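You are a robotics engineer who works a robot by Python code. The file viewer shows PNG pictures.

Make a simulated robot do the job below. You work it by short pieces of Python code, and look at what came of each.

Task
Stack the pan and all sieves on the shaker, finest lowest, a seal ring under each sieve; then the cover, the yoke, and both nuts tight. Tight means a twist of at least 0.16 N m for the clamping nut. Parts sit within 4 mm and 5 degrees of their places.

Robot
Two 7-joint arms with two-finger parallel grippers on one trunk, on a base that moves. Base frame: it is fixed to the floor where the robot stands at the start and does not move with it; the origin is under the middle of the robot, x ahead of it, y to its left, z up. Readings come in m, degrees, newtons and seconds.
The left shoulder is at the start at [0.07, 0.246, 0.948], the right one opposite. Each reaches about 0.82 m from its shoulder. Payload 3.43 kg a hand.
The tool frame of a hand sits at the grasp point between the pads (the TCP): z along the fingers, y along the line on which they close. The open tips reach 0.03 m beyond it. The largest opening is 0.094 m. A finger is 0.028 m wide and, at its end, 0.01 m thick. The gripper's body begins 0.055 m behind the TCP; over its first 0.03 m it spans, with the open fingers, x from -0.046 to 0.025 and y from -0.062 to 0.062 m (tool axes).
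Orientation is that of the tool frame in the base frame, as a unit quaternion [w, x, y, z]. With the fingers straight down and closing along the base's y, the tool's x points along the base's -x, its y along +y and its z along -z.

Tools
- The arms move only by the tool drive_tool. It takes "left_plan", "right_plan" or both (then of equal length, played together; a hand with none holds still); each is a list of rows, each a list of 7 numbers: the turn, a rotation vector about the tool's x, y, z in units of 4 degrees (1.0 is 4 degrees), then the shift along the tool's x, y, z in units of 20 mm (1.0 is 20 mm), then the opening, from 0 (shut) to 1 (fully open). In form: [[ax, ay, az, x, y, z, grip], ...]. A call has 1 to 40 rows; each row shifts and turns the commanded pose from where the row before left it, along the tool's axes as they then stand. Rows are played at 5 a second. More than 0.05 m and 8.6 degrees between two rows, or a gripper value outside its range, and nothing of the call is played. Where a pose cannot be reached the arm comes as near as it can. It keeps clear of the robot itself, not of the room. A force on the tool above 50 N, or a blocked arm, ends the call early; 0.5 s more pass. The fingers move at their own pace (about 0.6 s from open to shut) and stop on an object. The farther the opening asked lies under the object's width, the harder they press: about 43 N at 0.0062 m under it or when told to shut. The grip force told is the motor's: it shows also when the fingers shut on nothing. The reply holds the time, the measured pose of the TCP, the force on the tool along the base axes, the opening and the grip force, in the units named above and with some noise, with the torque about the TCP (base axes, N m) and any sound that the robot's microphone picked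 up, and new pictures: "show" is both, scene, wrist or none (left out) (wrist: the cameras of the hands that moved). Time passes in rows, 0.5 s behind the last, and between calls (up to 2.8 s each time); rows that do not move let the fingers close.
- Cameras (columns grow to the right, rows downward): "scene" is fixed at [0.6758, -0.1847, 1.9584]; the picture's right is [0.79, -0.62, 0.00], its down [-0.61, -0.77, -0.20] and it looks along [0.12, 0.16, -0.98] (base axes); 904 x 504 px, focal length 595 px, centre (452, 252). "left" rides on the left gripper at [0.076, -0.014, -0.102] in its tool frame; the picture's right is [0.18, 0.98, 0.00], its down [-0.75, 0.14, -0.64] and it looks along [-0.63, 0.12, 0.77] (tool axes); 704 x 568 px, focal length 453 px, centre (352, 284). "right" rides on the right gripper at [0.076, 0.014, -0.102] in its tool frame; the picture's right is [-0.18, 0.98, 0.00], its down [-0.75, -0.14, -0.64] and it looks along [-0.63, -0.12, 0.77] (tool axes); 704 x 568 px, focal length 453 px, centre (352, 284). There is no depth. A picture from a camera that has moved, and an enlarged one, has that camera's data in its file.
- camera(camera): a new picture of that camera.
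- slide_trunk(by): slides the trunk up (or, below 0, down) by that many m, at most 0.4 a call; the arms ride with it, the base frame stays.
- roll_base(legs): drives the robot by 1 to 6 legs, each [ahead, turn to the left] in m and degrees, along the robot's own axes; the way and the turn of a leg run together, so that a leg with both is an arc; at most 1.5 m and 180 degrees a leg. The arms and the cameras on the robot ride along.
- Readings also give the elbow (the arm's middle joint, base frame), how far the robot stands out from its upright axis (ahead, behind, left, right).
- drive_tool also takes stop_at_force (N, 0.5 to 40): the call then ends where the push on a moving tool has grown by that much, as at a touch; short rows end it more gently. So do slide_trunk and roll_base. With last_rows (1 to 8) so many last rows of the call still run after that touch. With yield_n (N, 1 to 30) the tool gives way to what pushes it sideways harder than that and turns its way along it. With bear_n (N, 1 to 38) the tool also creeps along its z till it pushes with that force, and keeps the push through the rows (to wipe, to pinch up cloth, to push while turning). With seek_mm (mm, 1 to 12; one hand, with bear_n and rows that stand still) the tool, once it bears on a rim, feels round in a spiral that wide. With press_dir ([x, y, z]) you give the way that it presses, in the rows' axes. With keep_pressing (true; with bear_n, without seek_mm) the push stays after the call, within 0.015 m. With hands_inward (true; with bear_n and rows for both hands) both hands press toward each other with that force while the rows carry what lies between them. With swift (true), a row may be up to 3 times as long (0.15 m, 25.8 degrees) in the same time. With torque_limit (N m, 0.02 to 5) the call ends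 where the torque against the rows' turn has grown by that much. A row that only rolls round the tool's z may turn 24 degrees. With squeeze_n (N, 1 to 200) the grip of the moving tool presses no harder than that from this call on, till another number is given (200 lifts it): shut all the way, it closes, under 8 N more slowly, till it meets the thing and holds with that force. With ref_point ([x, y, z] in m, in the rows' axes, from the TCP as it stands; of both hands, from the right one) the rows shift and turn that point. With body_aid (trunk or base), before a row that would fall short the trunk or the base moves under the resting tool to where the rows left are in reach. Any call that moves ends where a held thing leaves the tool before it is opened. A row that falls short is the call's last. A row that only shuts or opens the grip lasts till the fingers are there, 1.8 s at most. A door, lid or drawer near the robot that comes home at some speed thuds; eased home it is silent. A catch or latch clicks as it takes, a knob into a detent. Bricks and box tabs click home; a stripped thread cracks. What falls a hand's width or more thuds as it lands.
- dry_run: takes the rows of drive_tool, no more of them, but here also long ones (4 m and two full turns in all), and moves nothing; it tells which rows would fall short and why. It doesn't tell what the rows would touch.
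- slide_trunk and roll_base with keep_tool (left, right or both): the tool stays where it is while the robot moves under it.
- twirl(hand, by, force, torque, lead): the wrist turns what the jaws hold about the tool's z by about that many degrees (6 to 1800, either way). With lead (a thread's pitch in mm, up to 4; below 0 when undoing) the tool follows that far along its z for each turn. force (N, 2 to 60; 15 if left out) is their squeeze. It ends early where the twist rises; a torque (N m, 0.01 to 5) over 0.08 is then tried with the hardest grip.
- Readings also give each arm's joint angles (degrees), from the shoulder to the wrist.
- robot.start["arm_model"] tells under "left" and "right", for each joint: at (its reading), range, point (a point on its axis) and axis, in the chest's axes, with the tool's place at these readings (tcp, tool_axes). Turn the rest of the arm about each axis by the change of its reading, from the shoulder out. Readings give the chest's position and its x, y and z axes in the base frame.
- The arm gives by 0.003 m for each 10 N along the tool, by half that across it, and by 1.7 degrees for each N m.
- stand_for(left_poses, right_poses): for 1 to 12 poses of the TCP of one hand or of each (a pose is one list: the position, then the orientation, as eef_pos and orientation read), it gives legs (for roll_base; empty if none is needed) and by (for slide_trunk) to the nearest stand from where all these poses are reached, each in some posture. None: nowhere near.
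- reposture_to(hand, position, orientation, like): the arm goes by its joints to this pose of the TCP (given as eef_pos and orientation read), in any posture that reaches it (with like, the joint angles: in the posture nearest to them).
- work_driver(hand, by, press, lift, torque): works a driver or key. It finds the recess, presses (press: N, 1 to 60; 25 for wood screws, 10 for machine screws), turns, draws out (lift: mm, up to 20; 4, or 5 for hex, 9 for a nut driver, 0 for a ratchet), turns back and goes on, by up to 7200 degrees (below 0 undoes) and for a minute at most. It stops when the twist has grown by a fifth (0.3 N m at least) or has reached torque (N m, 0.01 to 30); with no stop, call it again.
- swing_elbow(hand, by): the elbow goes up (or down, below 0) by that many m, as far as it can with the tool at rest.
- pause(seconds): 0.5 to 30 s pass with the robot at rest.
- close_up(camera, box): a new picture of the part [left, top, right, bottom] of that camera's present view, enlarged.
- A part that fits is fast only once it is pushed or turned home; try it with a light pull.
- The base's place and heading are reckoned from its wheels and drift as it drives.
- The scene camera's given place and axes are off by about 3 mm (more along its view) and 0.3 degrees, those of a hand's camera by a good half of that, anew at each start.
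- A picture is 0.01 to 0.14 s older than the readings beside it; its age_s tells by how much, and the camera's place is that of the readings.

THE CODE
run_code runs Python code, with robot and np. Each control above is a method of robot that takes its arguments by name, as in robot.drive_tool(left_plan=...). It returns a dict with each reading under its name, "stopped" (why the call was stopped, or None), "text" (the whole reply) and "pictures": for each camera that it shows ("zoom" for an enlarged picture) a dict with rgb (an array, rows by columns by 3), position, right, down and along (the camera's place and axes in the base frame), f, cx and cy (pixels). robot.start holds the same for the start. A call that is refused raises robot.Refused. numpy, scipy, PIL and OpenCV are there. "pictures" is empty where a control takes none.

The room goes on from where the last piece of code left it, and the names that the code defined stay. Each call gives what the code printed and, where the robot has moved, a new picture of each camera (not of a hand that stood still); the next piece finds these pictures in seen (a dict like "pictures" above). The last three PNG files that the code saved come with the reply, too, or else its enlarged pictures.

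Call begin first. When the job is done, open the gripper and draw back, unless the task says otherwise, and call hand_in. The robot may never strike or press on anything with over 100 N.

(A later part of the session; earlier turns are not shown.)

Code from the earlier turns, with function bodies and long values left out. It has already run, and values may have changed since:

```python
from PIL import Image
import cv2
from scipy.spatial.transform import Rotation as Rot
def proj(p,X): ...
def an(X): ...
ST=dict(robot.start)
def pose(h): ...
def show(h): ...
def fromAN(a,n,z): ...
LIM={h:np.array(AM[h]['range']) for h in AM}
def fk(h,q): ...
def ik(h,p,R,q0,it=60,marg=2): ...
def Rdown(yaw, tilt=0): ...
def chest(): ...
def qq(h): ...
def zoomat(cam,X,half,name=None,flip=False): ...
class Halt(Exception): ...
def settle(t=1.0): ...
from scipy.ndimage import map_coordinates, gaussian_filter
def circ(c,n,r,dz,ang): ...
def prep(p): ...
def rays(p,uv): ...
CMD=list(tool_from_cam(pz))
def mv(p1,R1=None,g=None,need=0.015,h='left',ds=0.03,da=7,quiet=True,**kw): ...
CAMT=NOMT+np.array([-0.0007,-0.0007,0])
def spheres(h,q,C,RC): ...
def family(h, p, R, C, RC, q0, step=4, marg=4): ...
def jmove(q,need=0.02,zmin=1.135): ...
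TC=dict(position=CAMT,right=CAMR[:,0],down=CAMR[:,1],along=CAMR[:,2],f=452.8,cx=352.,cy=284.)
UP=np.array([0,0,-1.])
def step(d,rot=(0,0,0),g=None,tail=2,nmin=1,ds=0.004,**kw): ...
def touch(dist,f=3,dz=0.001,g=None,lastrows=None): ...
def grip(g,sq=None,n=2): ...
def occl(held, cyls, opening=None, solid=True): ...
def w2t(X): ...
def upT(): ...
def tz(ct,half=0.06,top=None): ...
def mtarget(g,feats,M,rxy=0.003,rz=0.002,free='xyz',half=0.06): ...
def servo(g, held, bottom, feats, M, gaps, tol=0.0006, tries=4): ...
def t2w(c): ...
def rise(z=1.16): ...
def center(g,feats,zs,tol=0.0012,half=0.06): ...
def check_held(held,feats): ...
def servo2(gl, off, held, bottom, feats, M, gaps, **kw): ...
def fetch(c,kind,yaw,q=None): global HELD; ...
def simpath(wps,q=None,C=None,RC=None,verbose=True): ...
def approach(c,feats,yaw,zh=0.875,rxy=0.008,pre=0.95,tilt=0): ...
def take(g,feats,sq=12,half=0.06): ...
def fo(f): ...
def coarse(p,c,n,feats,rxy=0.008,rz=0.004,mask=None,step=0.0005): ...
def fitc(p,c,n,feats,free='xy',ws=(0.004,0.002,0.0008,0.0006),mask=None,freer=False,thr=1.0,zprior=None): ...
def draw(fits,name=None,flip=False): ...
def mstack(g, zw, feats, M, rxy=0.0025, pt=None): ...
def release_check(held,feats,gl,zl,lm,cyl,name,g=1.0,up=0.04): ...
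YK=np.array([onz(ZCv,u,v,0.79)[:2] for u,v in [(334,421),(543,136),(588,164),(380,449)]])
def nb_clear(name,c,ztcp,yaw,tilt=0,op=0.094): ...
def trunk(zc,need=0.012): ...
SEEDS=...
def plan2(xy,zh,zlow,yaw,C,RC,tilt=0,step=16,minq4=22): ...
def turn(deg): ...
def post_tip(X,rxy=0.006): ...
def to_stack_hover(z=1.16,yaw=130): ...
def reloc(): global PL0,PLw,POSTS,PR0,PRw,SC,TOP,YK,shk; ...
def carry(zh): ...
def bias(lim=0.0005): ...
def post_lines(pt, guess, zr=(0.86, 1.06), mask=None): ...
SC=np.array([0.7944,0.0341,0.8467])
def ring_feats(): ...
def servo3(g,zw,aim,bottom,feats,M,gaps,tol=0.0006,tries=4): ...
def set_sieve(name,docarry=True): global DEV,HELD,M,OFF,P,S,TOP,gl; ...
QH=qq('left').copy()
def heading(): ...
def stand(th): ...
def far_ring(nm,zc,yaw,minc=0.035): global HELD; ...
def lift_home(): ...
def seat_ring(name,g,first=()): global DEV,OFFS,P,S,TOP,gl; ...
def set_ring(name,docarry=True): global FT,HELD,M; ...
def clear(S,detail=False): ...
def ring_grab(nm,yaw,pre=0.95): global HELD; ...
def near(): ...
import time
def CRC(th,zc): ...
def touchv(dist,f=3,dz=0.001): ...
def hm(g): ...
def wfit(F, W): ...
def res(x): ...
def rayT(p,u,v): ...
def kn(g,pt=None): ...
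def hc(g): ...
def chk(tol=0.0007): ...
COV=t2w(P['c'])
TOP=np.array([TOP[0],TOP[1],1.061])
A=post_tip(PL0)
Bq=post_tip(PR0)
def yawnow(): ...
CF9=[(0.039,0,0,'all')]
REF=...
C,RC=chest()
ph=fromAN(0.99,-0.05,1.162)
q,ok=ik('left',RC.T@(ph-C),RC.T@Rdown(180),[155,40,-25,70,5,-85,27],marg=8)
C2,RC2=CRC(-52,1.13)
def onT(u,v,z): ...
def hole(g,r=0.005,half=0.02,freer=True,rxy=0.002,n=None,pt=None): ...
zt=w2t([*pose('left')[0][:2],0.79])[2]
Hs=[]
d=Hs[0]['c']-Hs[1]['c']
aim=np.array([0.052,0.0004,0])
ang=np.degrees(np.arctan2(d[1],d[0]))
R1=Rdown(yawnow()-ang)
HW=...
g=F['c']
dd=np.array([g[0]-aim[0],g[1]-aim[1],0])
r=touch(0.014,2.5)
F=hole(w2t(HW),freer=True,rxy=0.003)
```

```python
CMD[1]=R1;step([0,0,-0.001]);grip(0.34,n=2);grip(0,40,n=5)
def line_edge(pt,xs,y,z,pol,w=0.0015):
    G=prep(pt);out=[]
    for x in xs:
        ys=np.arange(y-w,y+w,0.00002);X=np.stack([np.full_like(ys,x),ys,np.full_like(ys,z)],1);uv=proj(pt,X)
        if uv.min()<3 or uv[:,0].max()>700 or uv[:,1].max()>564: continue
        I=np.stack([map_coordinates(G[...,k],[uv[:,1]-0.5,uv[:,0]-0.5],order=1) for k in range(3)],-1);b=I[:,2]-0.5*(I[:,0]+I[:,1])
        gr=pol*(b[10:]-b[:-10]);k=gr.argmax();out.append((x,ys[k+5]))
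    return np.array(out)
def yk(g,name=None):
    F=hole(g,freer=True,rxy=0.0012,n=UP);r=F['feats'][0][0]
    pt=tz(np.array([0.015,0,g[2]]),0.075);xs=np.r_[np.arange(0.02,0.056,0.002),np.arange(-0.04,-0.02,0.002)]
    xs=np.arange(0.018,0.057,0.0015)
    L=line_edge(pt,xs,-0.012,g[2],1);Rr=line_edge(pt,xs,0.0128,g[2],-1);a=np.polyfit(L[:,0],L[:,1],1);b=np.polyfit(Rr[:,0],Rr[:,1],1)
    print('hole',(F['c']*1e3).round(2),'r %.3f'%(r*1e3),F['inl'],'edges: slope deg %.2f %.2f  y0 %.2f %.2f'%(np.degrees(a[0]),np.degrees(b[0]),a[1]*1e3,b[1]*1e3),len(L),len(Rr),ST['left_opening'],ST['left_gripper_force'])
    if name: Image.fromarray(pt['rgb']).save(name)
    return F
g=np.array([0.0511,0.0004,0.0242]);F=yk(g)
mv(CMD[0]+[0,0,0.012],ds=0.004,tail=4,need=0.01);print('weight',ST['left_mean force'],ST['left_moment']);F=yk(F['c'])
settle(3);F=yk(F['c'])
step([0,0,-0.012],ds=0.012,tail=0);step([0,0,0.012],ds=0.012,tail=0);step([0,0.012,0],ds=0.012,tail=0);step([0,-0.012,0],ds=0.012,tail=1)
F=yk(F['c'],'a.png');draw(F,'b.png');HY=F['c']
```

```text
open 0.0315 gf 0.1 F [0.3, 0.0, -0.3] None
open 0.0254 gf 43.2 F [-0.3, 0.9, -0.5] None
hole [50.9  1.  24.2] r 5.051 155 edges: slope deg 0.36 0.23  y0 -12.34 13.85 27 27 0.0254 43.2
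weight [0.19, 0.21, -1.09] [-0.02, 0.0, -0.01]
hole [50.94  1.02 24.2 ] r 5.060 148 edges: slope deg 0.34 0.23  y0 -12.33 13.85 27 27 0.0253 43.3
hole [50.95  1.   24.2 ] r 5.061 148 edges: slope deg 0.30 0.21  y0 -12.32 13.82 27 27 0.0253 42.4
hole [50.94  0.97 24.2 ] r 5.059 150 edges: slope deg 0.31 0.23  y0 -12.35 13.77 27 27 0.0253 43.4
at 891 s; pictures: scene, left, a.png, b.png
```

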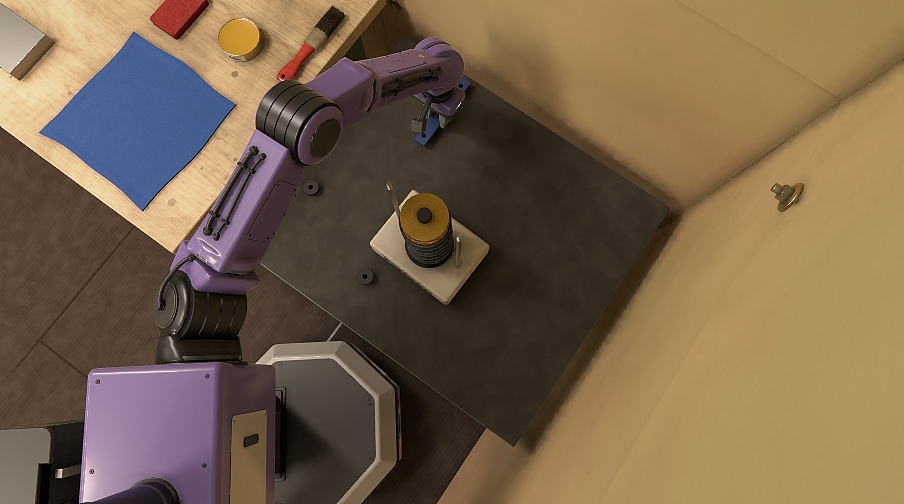

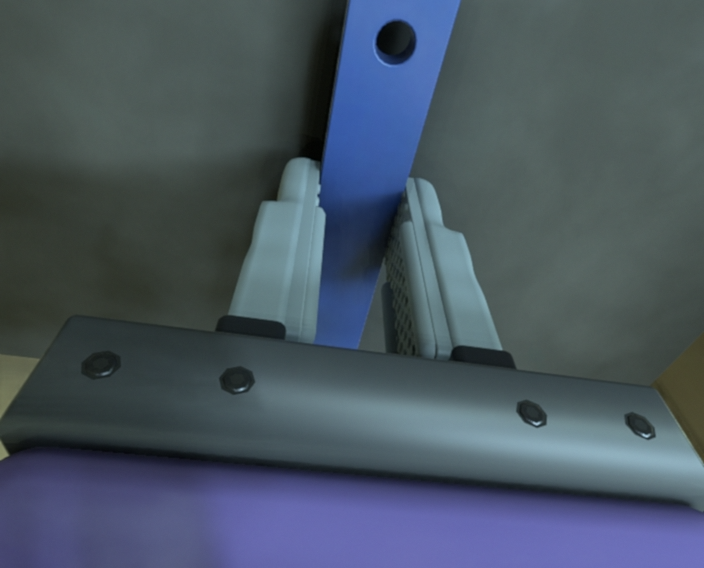

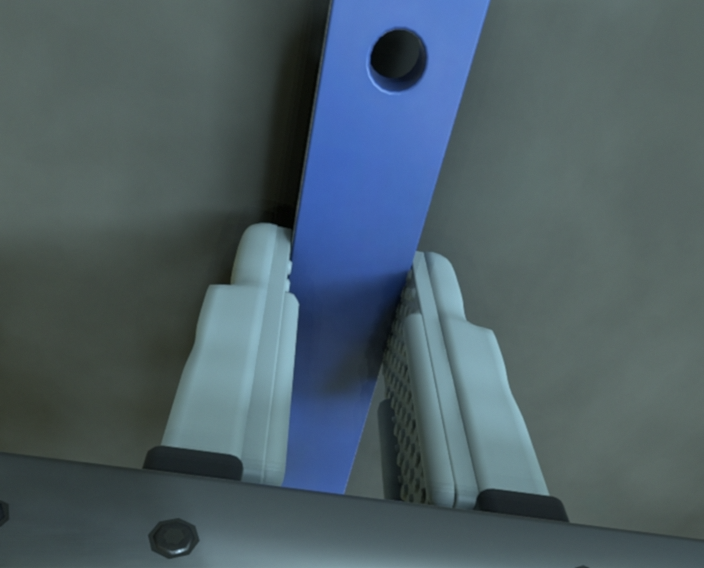

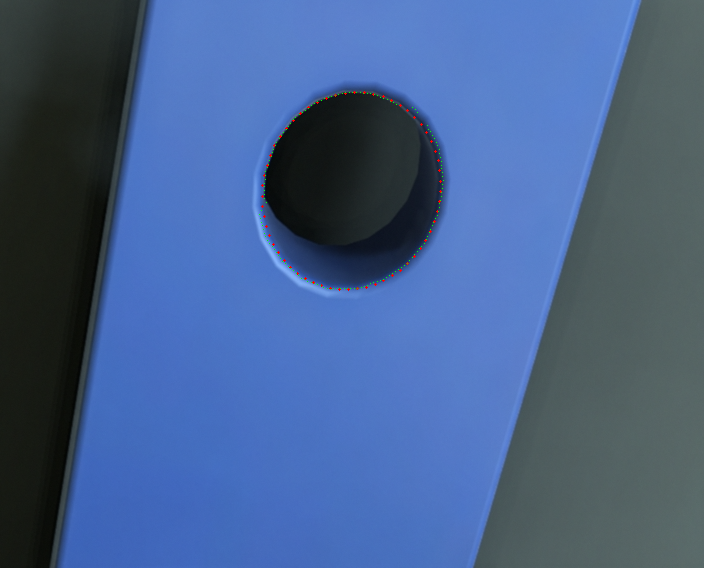

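```python
def chk(tol=0.0006):
    F=hole(HY,freer=False,rxy=0.0003,n=UP,r=0.00506);print('hole',((F['c']-HY)*1e3).round(2),F['inl'],F['tot'],ST['left_opening'])
    if np.linalg.norm(F['c']-HY)>tol or ST['left_opening']<0.024: draw(F,'a.png');raise Halt('yoke moved')
mv(fromAN(0.995,-0.048,0.88),ds=0.01,need=0.015)
mv(fromAN(0.985,-0.05,1.043),Rdown(180),ds=0.014,need=0.015);chk()
trunk(1.25);show('left')
C,RC=chest();q0=qq('left')
for s in np.linspace(0,1,9):
    p,R,_,_=fk('left',q0+(QH-q0)*s);p=C+RC@p;R=RC@R
    print(an(p).round(3),'ends',an(p+R@[0.068,0,0.032]).round(3),an(p+R@[-0.102,0,0.032]).round(3))
to_stack_hover()
YY=87.93;RY=Rdown(YY);PA=A['w'].copy();PB=Bq['w'].copy()
pY=PA-RY@np.array([HY[0],HY[1],0]);pY[2]=1.092+0.032+0.03
mv(pY,RY,need=0.01,ds=0.01,tail=2);show('left');print(yawnow());F=yk(HY,'a.png')
```

```text
hole [0.23 0.06 0.  ] 120 130 0.0253
left p [0.9574 0.2385 1.1591] an [ 0.9853 -0.0518  1.1591] z [-0.005  0.005 -1.   ] y [-0.301  0.954  0.007] F [-1.3, 0.2, -0.7] M [-0.01, -0.02, 0.03] open 0.0253 43.0 
   q [159.5, 34.6, -36.7, 76.1, 8.3, -79.0, 32.9] elbow an [ 0.67  -0.005  1.452] chest [0.2579, -0.0574, 1.2504]
[ 0.985 -0.05   1.16 ] ends [ 0.917 -0.05   1.128] [ 1.087 -0.049  1.128]
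[ 0.963 -0.087  1.172] ends [ 0.896 -0.078  1.14 ] [ 1.064 -0.102  1.14 ]
[ 0.937 -0.119  1.18 ] ends [ 0.872 -0.102  1.148] [ 1.035 -0.148  1.148]
[ 0.909 -0.146  1.184] ends [ 0.846 -0.121  1.152] [ 1.003 -0.187  1.152]
[ 0.88  -0.168  1.184] ends [ 0.821 -0.135  1.152] [ 0.969 -0.219  1.153]
[ 0.851 -0.184  1.182] ends [ 0.795 -0.145  1.149] [ 0.934 -0.244  1.15 ]
[ 0.823 -0.194  1.176] ends [ 0.771 -0.151  1.144] [ 0.899 -0.262  1.145]
[ 0.796 -0.2    1.169] ends [ 0.748 -0.151  1.136] [ 0.866 -0.273  1.137]
[ 0.77  -0.2    1.159] ends [ 0.727 -0.147  1.127] [ 0.835 -0.278  1.128]
q [164.1, -15.1, -32.8, 121.4, 43.3, -65.4, -25.0] stopped None minclear post0 0.087
left p [0.794  0.0334 1.1609] an [ 0.7691 -0.2002  1.1609] z [ 0.001 -0.002 -1.   ] y [ 0.545  0.839 -0.001] F [0.2, -0.1, -0.8] M [0.03, 0.01, 0.0] open 0.0253 42.7 
   q [164.6, -15.1, -32.7, 121.7, 43.4, -65.2, -25.2] elbow an [ 0.48  -0.15   1.516] chest [0.2579, -0.0576, 1.2508]
left p [0.7877 0.0527 1.1542] an [ 0.7687 -0.1799  1.1542] z [ 0.006  0.001 -1.   ] y [0.966 0.258 0.006] F [0.2, -0.4, -1.1] M [0.01, 0.0, -0.04] open 0.0253 43.4 
   q [169.9, -7.3, -30.6, 124.2, 30.5, -59.8, -62.6] elbow an [ 0.498 -0.108  1.528] chest [0.2581, -0.0575, 1.2501]
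87.95353792797441
hole [51.16  0.77 24.2 ] r 5.211 156 edges: slope deg 0.57 0.06  y0 -12.96 13.69 27 27 0.0253 43.4
at 903 s; pictures: scene, right, left, a.png
```

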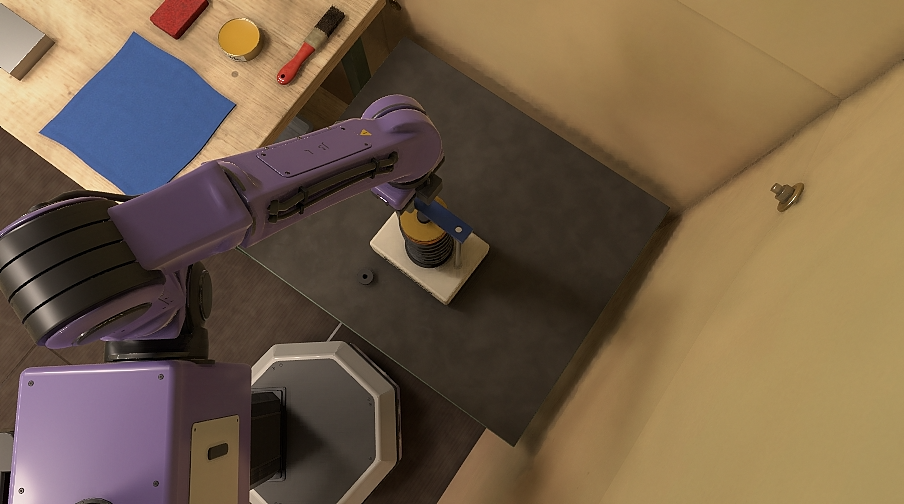

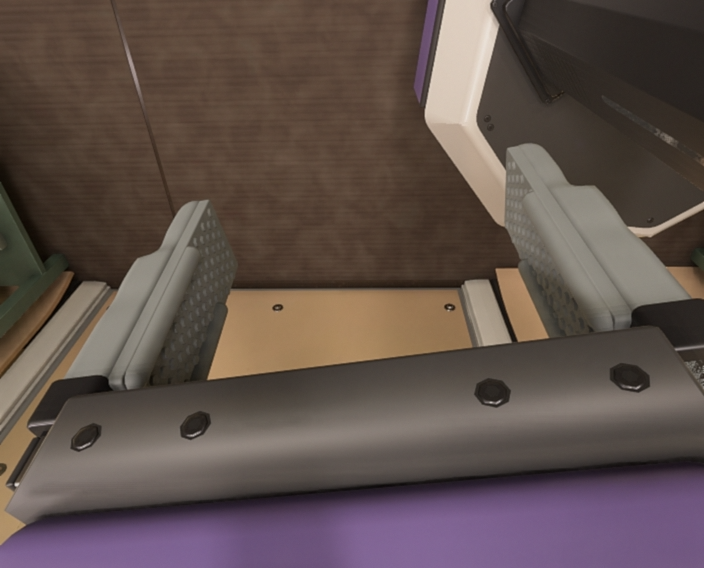

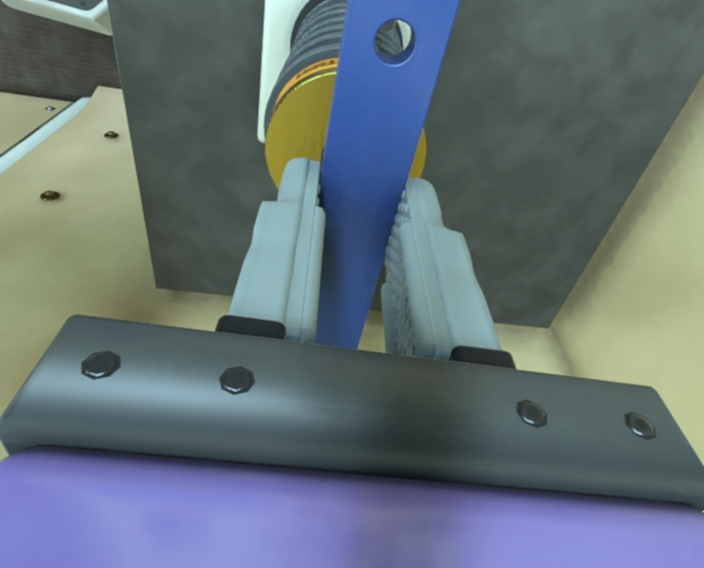

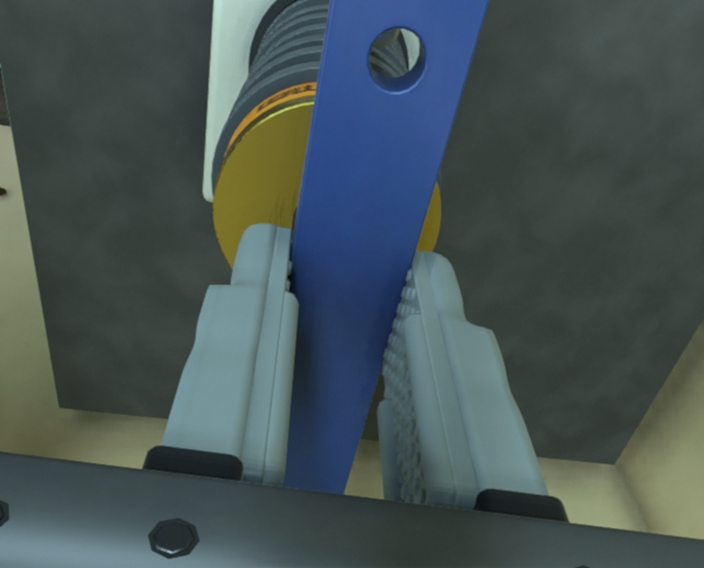

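```python
def ymask(X):
    m=occl(np.zeros(3),[])(X);d=X-CAMT
    for z in (0.0238,0.032):
        P=CAMT+d*((z-CAMT[2])/d[:,2])[:,None];m&=~((P[:,1]>-0.0135)&(P[:,1]<0.015))
    return m
def ycover():
    g=w2t([COV[0],COV[1],1.0476]);pt=tz(g,0.06);c=coarse(pt,g,upT(),CF9,0.003,0,ymask)
    F=fitc(pt,c,upT(),CF9,free='xyz',ws=(0.0007,0.0005,0.0005),mask=ymask,zprior=g[2]);return F
def yreport():
    F=ycover();dy=np.radians(yawnow()-REF['yaw']);Rq=Rot.from_rotvec([0,0,dy]).as_matrix()
    du=upT()-REF['up'];a=F['c']+Rq@(REF['A']-REF['C'])+du*0.0436;b=F['c']+Rq@(REF['B']-REF['C'])+du*0.0436
    print('cover',(F['c']*1e3).round(2),F['inl'],F['tot'],'near post',(a*1e3).round(2),'far',(b*1e3).round(2),'yaw %.2f'%yawnow(),'F',ST['left_contact_force']);return F,a,b
F,a,b=yreport()
d=a-np.array([HY[0],HY[1],0.032+0.004]);step(d,ds=0.006);CMD[1]=RY;F,a,b=yreport();draw(F,'c.png')
pt=tz(np.array([HY[0],HY[1],0.03]),0.016);im=np.ascontiguousarray(pt['rgb']).copy()
for cc,r_,col in ((np.array([HY[0],HY[1],0.0315]),0.005,(255,0,0)),(np.array([HY[0],HY[1],a[2]]),0.003,(0,255,0)),(a,0.003,(255,255,0))):
    for u_ in proj(pt,circ(cc,UP,r_,0,np.linspace(0,2*np.pi,40,endpoint=False))[0]): cv2.circle(im,(int(u_[0]),int(u_[1])),1,col,-1)
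Image.fromarray(im).save('a.png')
ps=zoomat('scene',PB,0.035,'b.png')
```

```text
cover [-18.6   -0.13 107.26] 34 35 near post [48.92  1.27 63.44] far [-87.92   0.53  63.99] yaw 87.95 F [0.2, -0.4, -1.1]
cover [-14.49  -0.39  80.62] 41 41 near post [53.02  1.19 36.8 ] far [-83.81   0.07  37.35] yaw 88.11 F [-0.1, 0.1, -2.8]
at 905 s; pictures: scene, left, c.png, a.png, b.png
```

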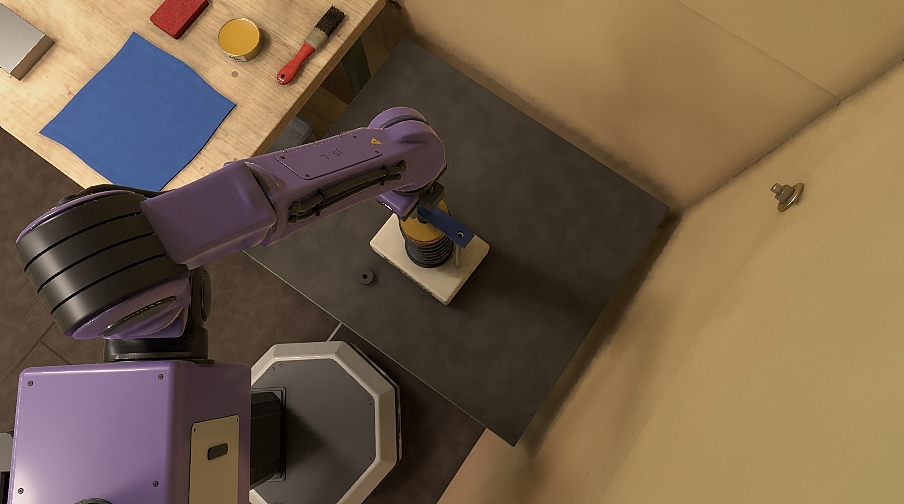

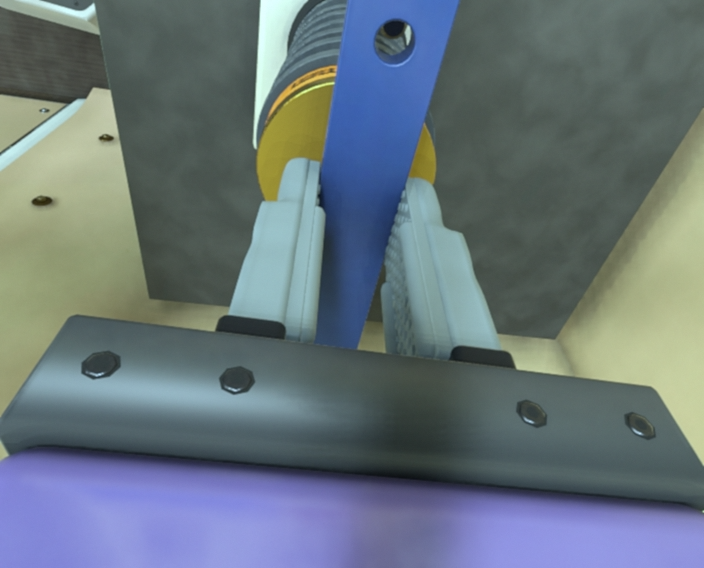

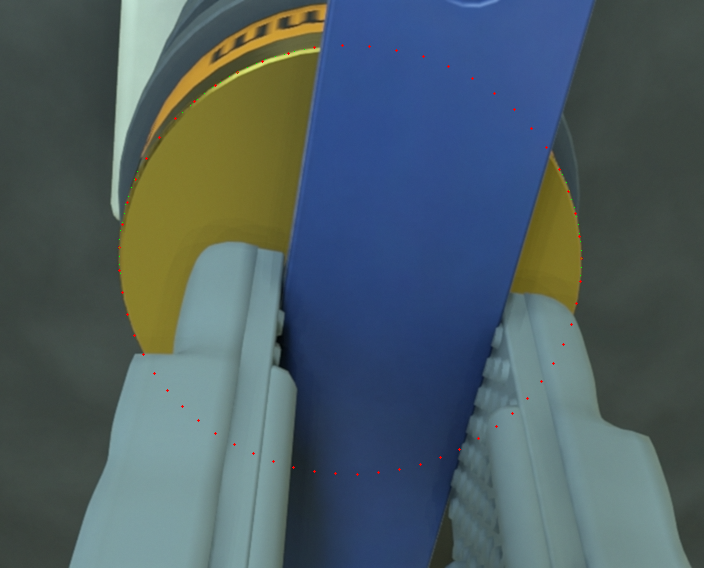

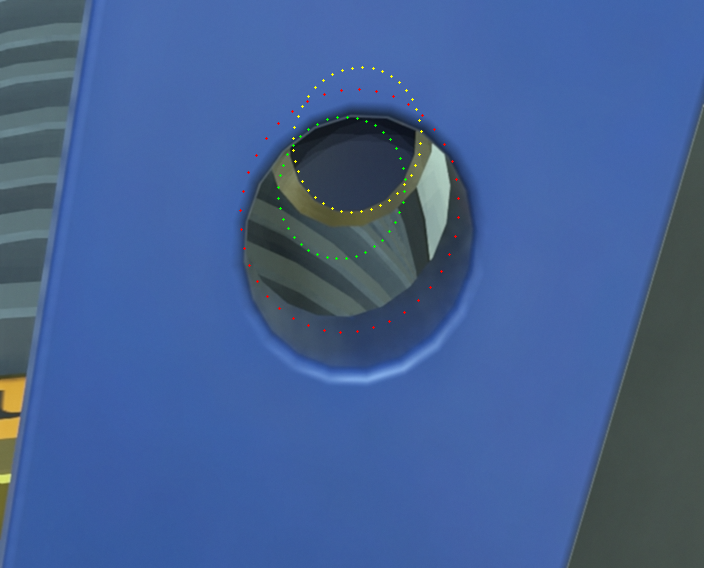

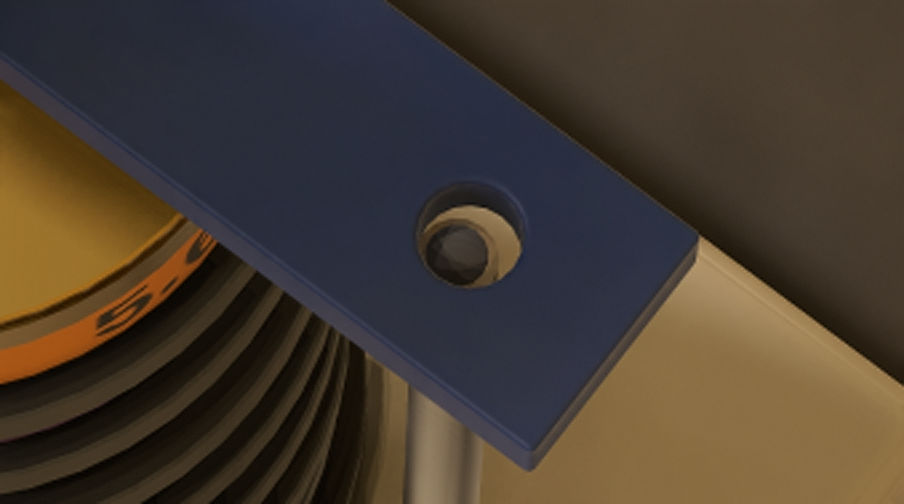

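```python
HYa=np.array([0.0512,0.0008,0])
def yview(a):
    pt=tz(np.array([HY[0],HY[1],0.03]),0.016);im=np.ascontiguousarray(pt['rgb']).copy()
    for cc,r_,col in ((np.array([HYa[0],HYa[1],a[2]]),0.003,(0,255,0)),(a,0.003,(255,255,0))):
        for u_ in proj(pt,circ(cc,UP,r_,0,np.linspace(0,2*np.pi,40,endpoint=False))[0]): cv2.circle(im,(int(u_[0]),int(u_[1])),1,col,-1)
    Image.fromarray(im).save('a.png');zoomat('scene',PB,0.035,'b.png')
for k in range(5):
    e=0.5*((a-HYa)+(b-np.array([HYa[0]-0.1368,HYa[1]-0.0007,0])));e[2]=0
    if np.linalg.norm(e)<0.0006: break
    step(e*0.8);F,a,b=yreport()
print(e*1e3);yview(a)
```

```text
cover [-15.9   -0.89  79.94] 40 41 near post [51.61  0.7  36.12] far [-85.22  -0.42  36.67] yaw 88.11 F [-0.5, 0.4, -0.7]
[ 0.3939 -0.312   0.    ]
at 905 s; pictures: scene, a.png, b.png
```

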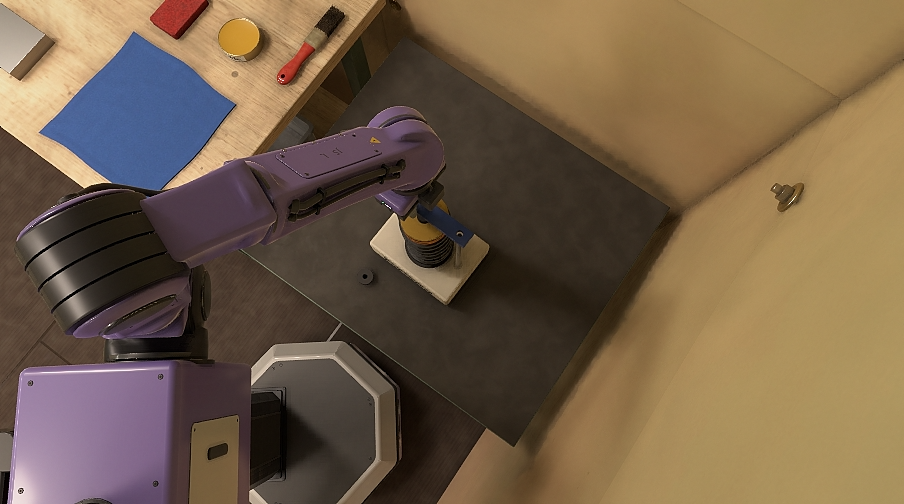

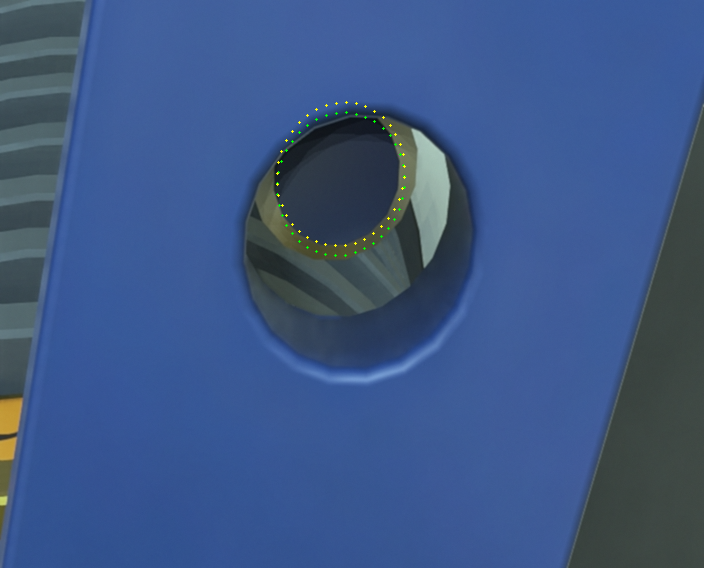

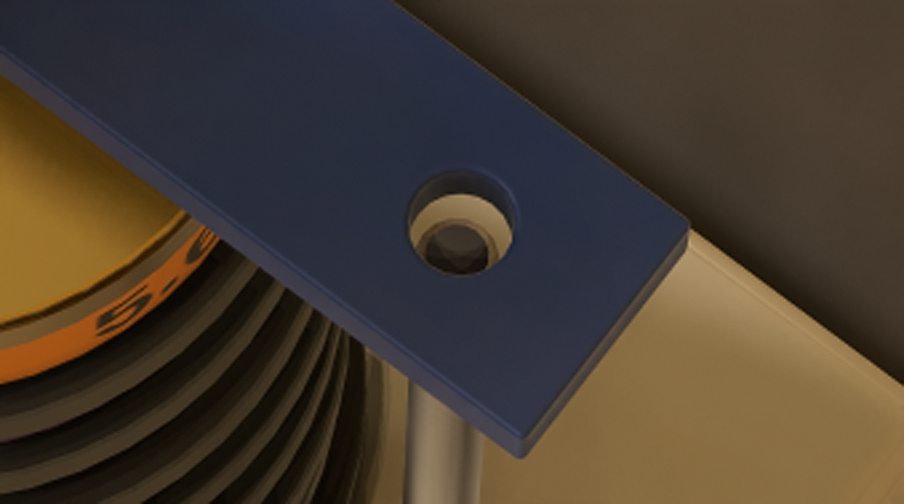

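```python
z0=ST['left_eef_pos'][2];r=touch(0.014,3);print(bool(r['stopped']),r['left_contact_force'],r['left_moment'],z0-r['left_eef_pos'][2])
if not r['stopped']:
    F,a,b=yreport()
    r=touch(0.028,3.5);print(bool(r['stopped']),r['left_contact_force'],r['left_moment'],z0-r['left_eef_pos'][2],r['left_eef_pos'])
F,a,b=yreport();yk(HY,'c.png');yview(a)
```

```text
False [0.7, 0.8, -1.4] [0.01, 0.0, -0.05] 0.014000000000000012
cover [-15.56  -0.24  66.15] 37 39 near post [51.95  1.35 22.33] far [-84.88   0.23  22.88] yaw 88.11 F [0.7, 0.8, -1.4]
True [0.6, 0.0, 1.7] [0.02, 0.01, 0.02] 0.03620000000000001 [0.7893, 0.0514, 1.0916]
cover [-15.83   0.74  44.01] 24 25 near post [51.68  2.32  0.19] far [-85.15   1.2    0.74] yaw 88.11 F [0.6, 0.0, 1.7]
hole [51.17  0.79 24.2 ] r 5.351 115 edges: slope deg 0.34 -0.21  y0 -12.79 13.80 27 27 0.0253 43.4
at 914 s; pictures: scene, left, c.png, a.png, b.png
```

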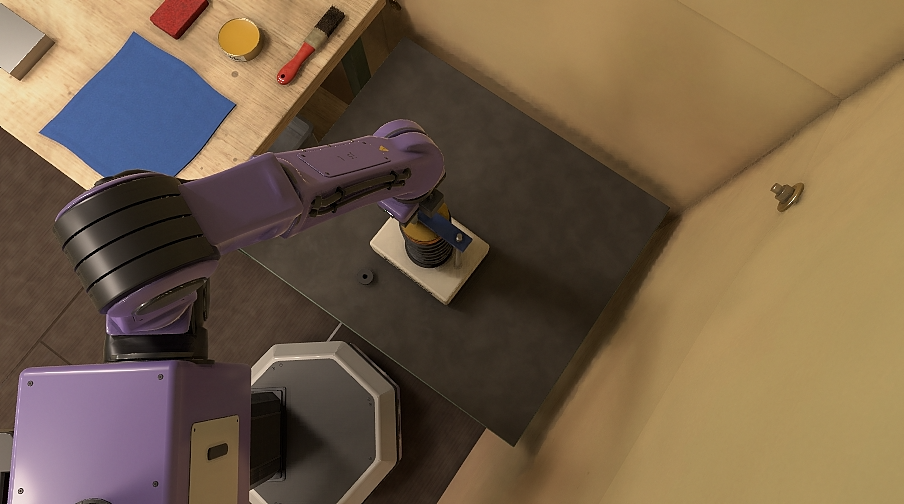

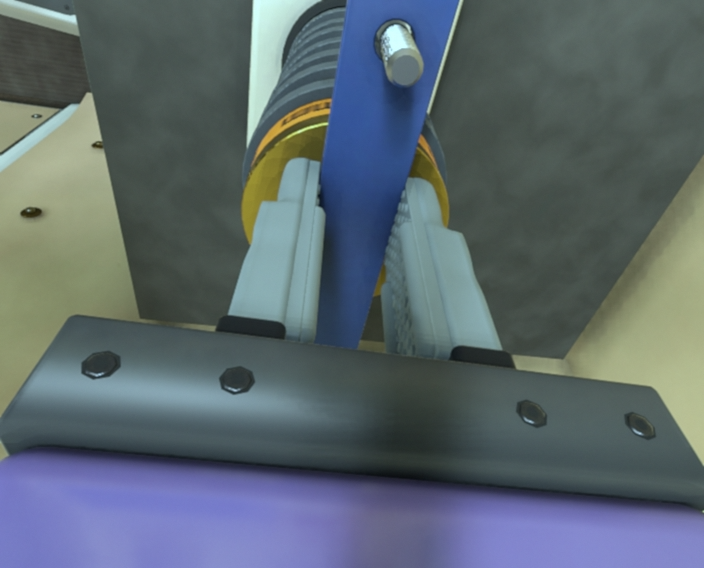

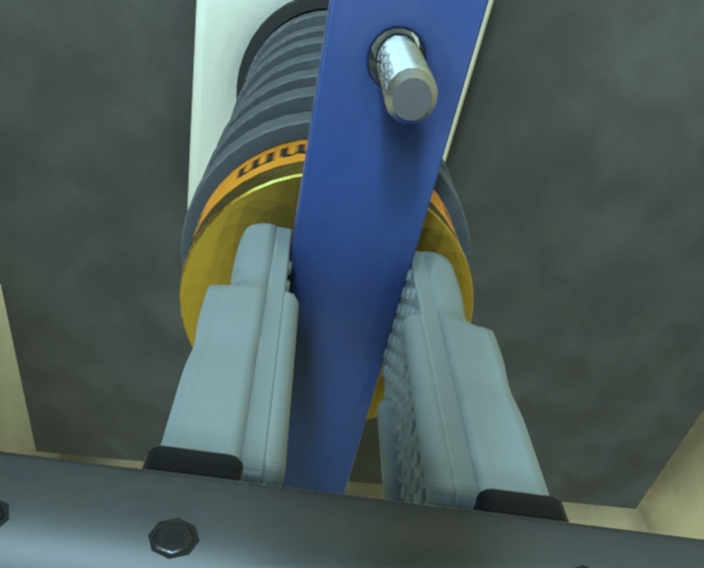

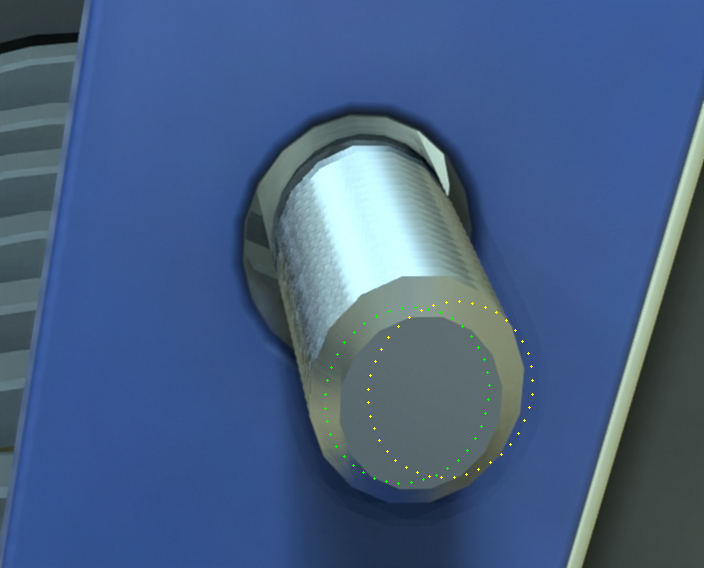

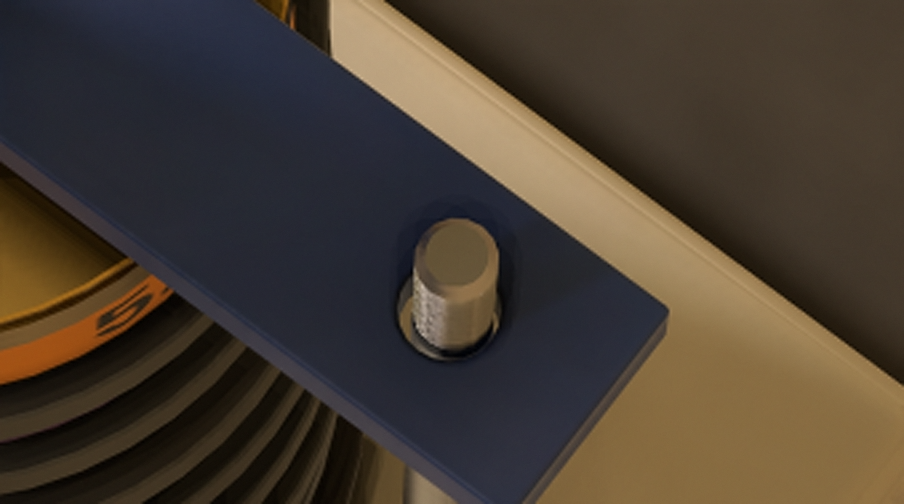

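```python
grip(0.36,n=3);grip(0.5,n=1);step([0,0,-0.03],ds=0.008);CMD[1]=RY
mv([SC[0],SC[1],1.16],RY,need=0.005,ds=0.012);mv([SC[0],SC[1],1.16],Rdown(130),need=0.01,tail=1);show('left')
TOP=np.array([TOP[0],TOP[1],1.07])
zoomat('left',[SC[0],SC[1],1.07],0.10,'a.png')
N1=fromAN(0.734,0.075,0.793);N2=fromAN(0.650,-0.126,0.793)
zoomat('scene',N1,0.03,'b.png');zoomat('scene',N2,0.03,'c.png')
print(LIM['left'])
```

```text
open 0.0342 gf 0.1 F [0.0, 0.4, 0.8] None
open 0.0472 gf 0.1 F [0.1, 0.4, -0.4] None
left p [0.7926 0.0327 1.1604] an [ 0.7675 -0.2005  1.1604] z [ 0.008 -0.    -1.   ] y [0.545 0.839 0.004] F [-0.5, 0.4, -0.6] M [-0.01, -0.02, -0.01] open 0.0472 0.0 
   q [164.8, -15.5, -32.7, 122.1, 43.6, -64.8, -25.5] elbow an [ 0.48  -0.152  1.516] chest [0.2584, -0.0601, 1.2513]
[[ -66.  170.]
 [ -23.  147.]
 [-147.  147.]
 [   2.  144.]
 [-164.  164.]
 [-164.  164.]
 [-172.  172.]]
at 921 s; pictures: scene, left, a.png, b.png, c.png
```

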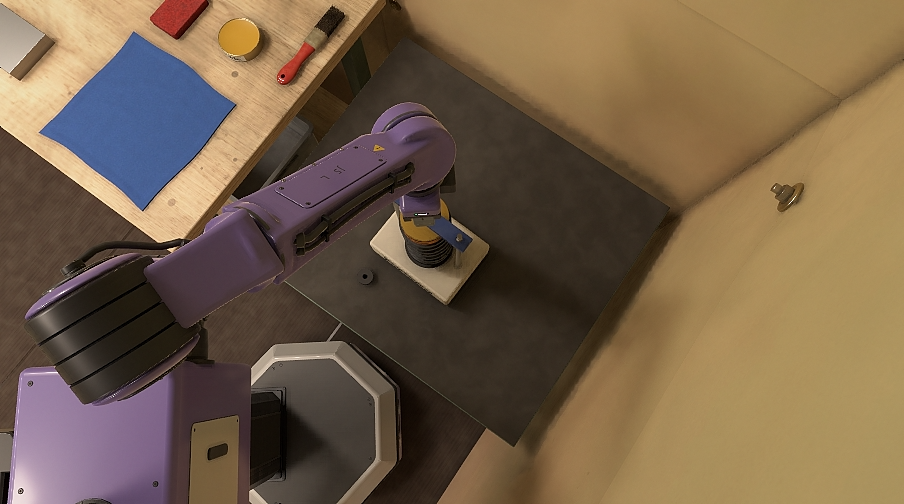

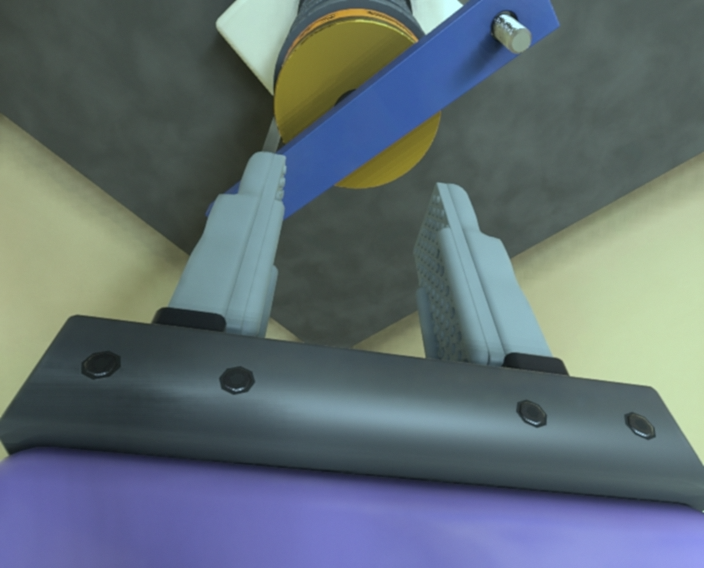

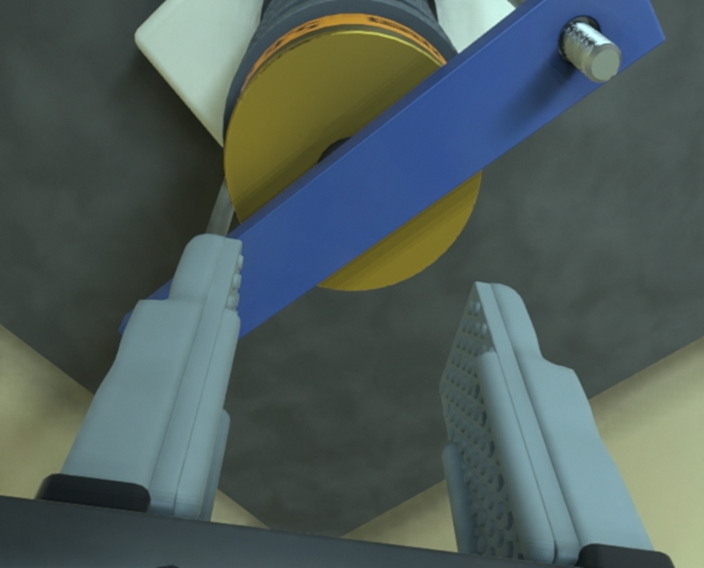

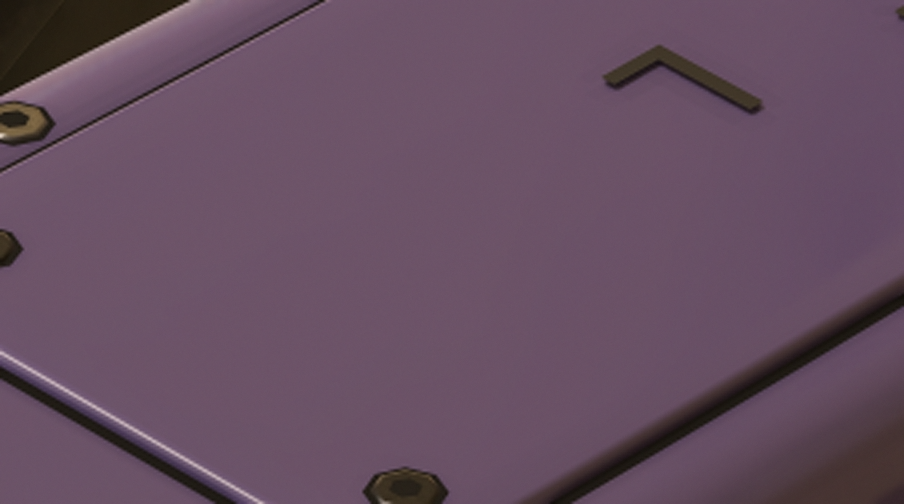

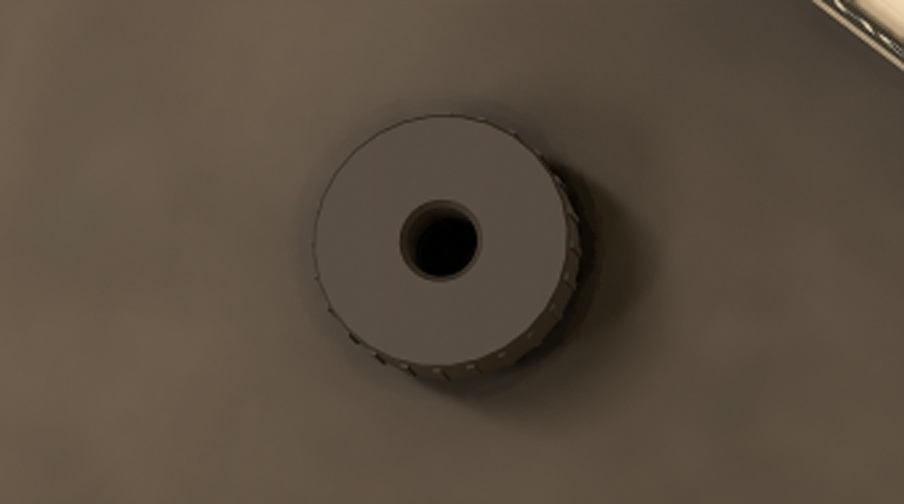

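```python
t0=time.time()
def best(p,yaw,C,RC,tilt=0,seeds=None,top=1):
    R=Rdown(yaw,tilt);out=[];seen_=[]
    for q0 in (seeds or SEEDS):
        q0=np.array(q0,float);q0[6]=np.clip(q0[6]+yaw-130,-160,160)
        q,ok=ik('left',RC.T@(p-C),RC.T@R,q0,marg=4)
        if not ok or q[5]>0 or any(np.abs(q-s).max()<15 for s in seen_): continue
        fam=family('left',p,R,C,RC,q,step=12);seen_+=fam
        for q in fam:
            d=clear(spheres('left',q,C,RC),True);d.pop('table');lm=min((q-LIM['left'][:,0]).min(),(LIM['left'][:,1]-q).min())
            out.append((min(min(d.values()),0.04)+lm*0.001,min(d,key=d.get),min(d.values()),lm,q))
    out.sort(key=lambda x:-x[0]);return out[:top]
for th in (-52,-35,-20):
    C,RC=CRC(th,1.25)
    for nm,p,yaw in (('n2',N2+[0,0,0.02],150),('n2hi',N2+[0,0,0.2],150),('n1',N1+[0,0,0.02],240),('n1hi',N1+[0,0,0.18],240),('PL',PA+[0,0,0.06],130),('PLlo',PA+[0,0,0.02],130),('PR',PB+[0,0,0.06],130),('PRlo',PB+[0,0,0.02],130)):
        o=best(p,yaw,C,RC)
        print(th,nm,[(x[1],round(x[2],3),round(x[3]),x[4].round(0)) for x in o])
print(time.time()-t0)
```

```text
-52 n2 [('stack', np.float64(0.041), 14, array([ 119.,   59.,   -3.,  130., -126.,  -37.,  116.]))]
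-52 n2hi []
-52 n1 [('bench', np.float64(0.02), 28, array([  -6.,  113.,  107.,  116., -107.,  -12.,  142.]))]
-52 n1hi [('bench', np.float64(0.089), 10, array([157.,  27., -69., 134.,  48., -21.,   5.]))]
-52 PL [('post0', np.float64(0.08), 16, array([ 125.,  105.,   76.,  128.,  -27., -145.,   85.]))]
-52 PLlo [('post0', np.float64(0.049), 14, array([ 143.,  111.,   55.,  130.,  -33., -148.,   86.]))]
-52 PR [('post1', np.float64(0.08), 29, array([ 130.,   76.,   62.,  115.,  -38., -118.,   79.]))]
-52 PRlo [('post1', np.float64(0.049), 27, array([ 123.,   77.,   62.,  117.,  -45., -112.,   76.]))]
-35 n2 [('stack', np.float64(0.041), 24, array([ 112.,   18.,    8.,  120., -114.,  -19.,  116.]))]
-35 n2hi [('stack', np.float64(0.043), 5, array([154., -10.,  -3., 139.,  41., -21., -21.]))]
-35 n1 [('bench', np.float64(0.02), 31, array([121.,  39., -21., 113.,  62.,  -0., -10.]))]
-35 n1hi [('bench', np.float64(0.089), 14, array([148.,  16., -40., 130.,  35., -22.,  31.]))]
-35 PL [('post0', np.float64(0.08), 29, array([ 130.,   71.,   61.,  115.,  -38., -114.,   64.]))]
-35 PLlo [('post0', np.float64(0.049), 27, array([ 123.,   73.,   63.,  117.,  -45., -109.,   62.]))]
-35 PR [('post1', np.float64(0.08), 46, array([ 120.,   45.,   67.,   98.,  -37., -105.,   66.]))]
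-35 PRlo [('post1', np.float64(0.049), 45, array([123.,  43.,  57.,  99., -40., -93.,  61.]))]
-20 n2 [('stack', np.float64(0.042), 36, array([ 98.,  26.,  36., 108., -89., -47.,  86.]))]
-20 n2hi [('stack', np.float64(0.043), 19, array([147.,  -2.,  16., 125., -10., -27.,  28.]))]
-20 n1 [('bench', np.float64(0.02), 40, array([113.,  17.,  -9., 104.,  18.,  -9.,  48.]))]
-20 n1hi [('bench', np.float64(0.089), 23, array([140.,   1., -21., 121.,  39., -29.,  41.]))]
-20 PL [('post0', np.float64(0.08), 44, array([ 123.,   44.,   64.,  100.,  -36., -102.,   51.]))]
-20 PLlo [('post0', np.float64(0.049), 43, array([126.,  41.,  54., 101., -39., -90.,  46.]))]
-20 PR [('post1', np.float64(0.08), 44, array([ 101.,   21.,   89.,   78.,  -41., -117.,   67.]))]
-20 PRlo [('post1', np.float64(0.049), 45, array([  98.,   22.,   87.,   80.,  -46., -111.,   65.]))]
0.9937925338745117
at 921 s; pictures: none, as the robot has not moved
```

```python
print(ST['stands out'],ST['right_eef_pos'],an(ST['right_eef_pos']),an(ST['right_elbow']))
for th in (-52,-35,-27,-20):
    C,RC=CRC(th,1.25);print(th,{k:round(float(v),3) for k,v in clear(spheres('right',qq('right'),C,RC),True).items()})
for th in (-27,-20):
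    C,RC=CRC(th,1.25)
    print('==',th,'QH at',an(C+RC@fk('left',QH)[0]).round(3))
    for q0 in ([126,44,55,100,-36,-98,45],[145,20,15,105,-15,-65,20],[150,0,-15,105,25,-60,0]):
        ph=fromAN(0.772,-0.132,1.16);q,ok=ik('left',RC.T@(ph-C),RC.T@Rdown(150),q0,marg=6);print('hoverL',ok,q.round(0))
        a=simpath([(fromAN(0.66,-0.11,1.14),Rdown(150)),(fromAN(0.645,-0.126,1.0),Rdown(150)),(N2+[0,0,0.02],Rdown(150))],q,C,RC,verbose=False);print('  n2',a[:3],a[3].round(0))
        a=simpath([(fromAN(0.76,0.0,1.14),Rdown(200)),(fromAN(0.74,0.04,0.98),Rdown(240)),(N1+[0,0,0.12],Rdown(240)),(N1+[0,0,0.02],Rdown(240))],q,C,RC,verbose=False);print('  n1',a[:3],a[3].round(0))
        a=simpath([(PB+[0,0,0.068],Rdown(150)),(PB+[0,0,0.01],Rdown(150))],q,C,RC,verbose=False);print('  PR',a[:3],a[3].round(0))
```

```text
[0.44, 0.318, 0.44, 0.309] [-0.0742, -0.1209, 0.6973] [-0.1063 -0.0939  0.6973] [ 0.0983 -0.3642  0.9595]
-52 {'post0': 0.65, 'post1': 0.613, 'wallR': 0.139, 'wallB': 0.983, 'frame': 0.086, 'bench': 0.555, 'table': 0.428, 'stack': 0.587, 'bolt': 0.814}
-35 {'post0': 0.592, 'post1': 0.545, 'wallR': 0.11, 'wallB': 0.909, 'frame': 0.057, 'bench': 0.557, 'table': 0.36, 'stack': 0.524, 'bolt': 0.741}
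-27 {'post0': 0.56, 'post1': 0.51, 'wallR': 0.105, 'wallB': 0.872, 'frame': 0.055, 'bench': 0.546, 'table': 0.327, 'stack': 0.491, 'bolt': 0.706}
-20 {'post0': 0.531, 'post1': 0.478, 'wallR': 0.104, 'wallB': 0.839, 'frame': 0.065, 'bench': 0.533, 'table': 0.298, 'stack': 0.46, 'bolt': 0.675}
== -27 QH at [0.751 0.029 1.159]
hoverL True [138.  51.  49. 106. -33. -98.  70.]
  n2 (True, np.float64(0.04151050537297352), np.float64(9.879227166589942)) [ 95.  40.  39. 114. -96. -53.  91.]
  n1 (True, np.float64(0.020124986051080936), np.float64(5.462574582077252)) [ 158.  126.    0.  109. -101.  -95.  132.]
  PR (True, np.float64(0.04228796719361545), np.float64(33.104601887025666)) [122.  27.  54.  90. -35. -86.  71.]
hoverL True [160.  19.  12. 106.  -6. -69.  35.]
  n2 (True, np.float64(0.041371921265595114), np.float64(1.0)) [112.   5.  11. 114. -94. -14.  98.]
  n1 (True, np.float64(0.019922109599083283), np.float64(1.0)) [116.  27. -14. 109.  16.  -4.  43.]
  PR (True, np.float64(0.042286181951782645), np.float64(11.294697624360566)) [141.   3.  22.  90.  -1. -65.  42.]
hoverL True [161.  -8.  -6. 106.  29. -66.   6.]
  n2 (False, np.float64(0.04151035319512086), np.float64(1.0)) [114.  -8.   4. 114.  47.   1. -41.]
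  n1 (True, np.float64(0.019902194281156936), np.float64(6.028689545881491)) [115.  25. -15. 109.  45.  -6.  16.]
  PR (True, np.float64(0.04228334633908937), np.float64(4.131960338491712)) [146. -19.   3.  90.  34. -64.  18.]
== -20 QH at [0.727 0.092 1.159]
hoverL True [132.  39.  53.  99. -31. -95.  65.]
  n2 (True, np.float64(0.04151108447673176), np.float64(16.496382938121428)) [ 94.  30.  41. 108. -90. -52.  86.]
  n1 (True, np.float64(0.020009905462637083), np.float64(18.689887987194368)) [107.  57.  22. 105. -83. -43. 135.]
  PR (True, np.float64(0.042288860942204076), np.float64(38.32077652193482)) [119.  15.  57.  81. -32. -87.  68.]
hoverL True [153.  13.  19.  99.  -3. -71.  34.]
  n2 (True, np.float64(0.041511472386995006), np.float64(1.9179321721493352)) [113. -12.   8. 108. -28.  -6.  36.]
  n1 (True, np.float64(0.019960357116677395), np.float64(4.750981898479807)) [113.  19.  -8. 105.  -2.  -9.  65.]
  PR (True, np.float64(0.04228714765872904), np.float64(18.067538265211226)) [136.  -4.  27.  81.   1. -69.  41.]
hoverL True [157. -11.   1.  99.  31. -69.   8.]
  n2 (True, np.float64(0.041511268326822386), np.float64(1.0)) [113. -13.   8. 108. -23.  -6.  31.]
  n1 (True, np.float64(0.019935059463368397), np.float64(9.198010934821355)) [112.  12. -12. 105.  49. -12.  22.]
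  PR (True, np.float64(0.04228790511224717), np.float64(1.0)) [142. -22.   8.  81.  33. -69.  22.]
at 921 s; pictures: none, as the robot has not moved
```

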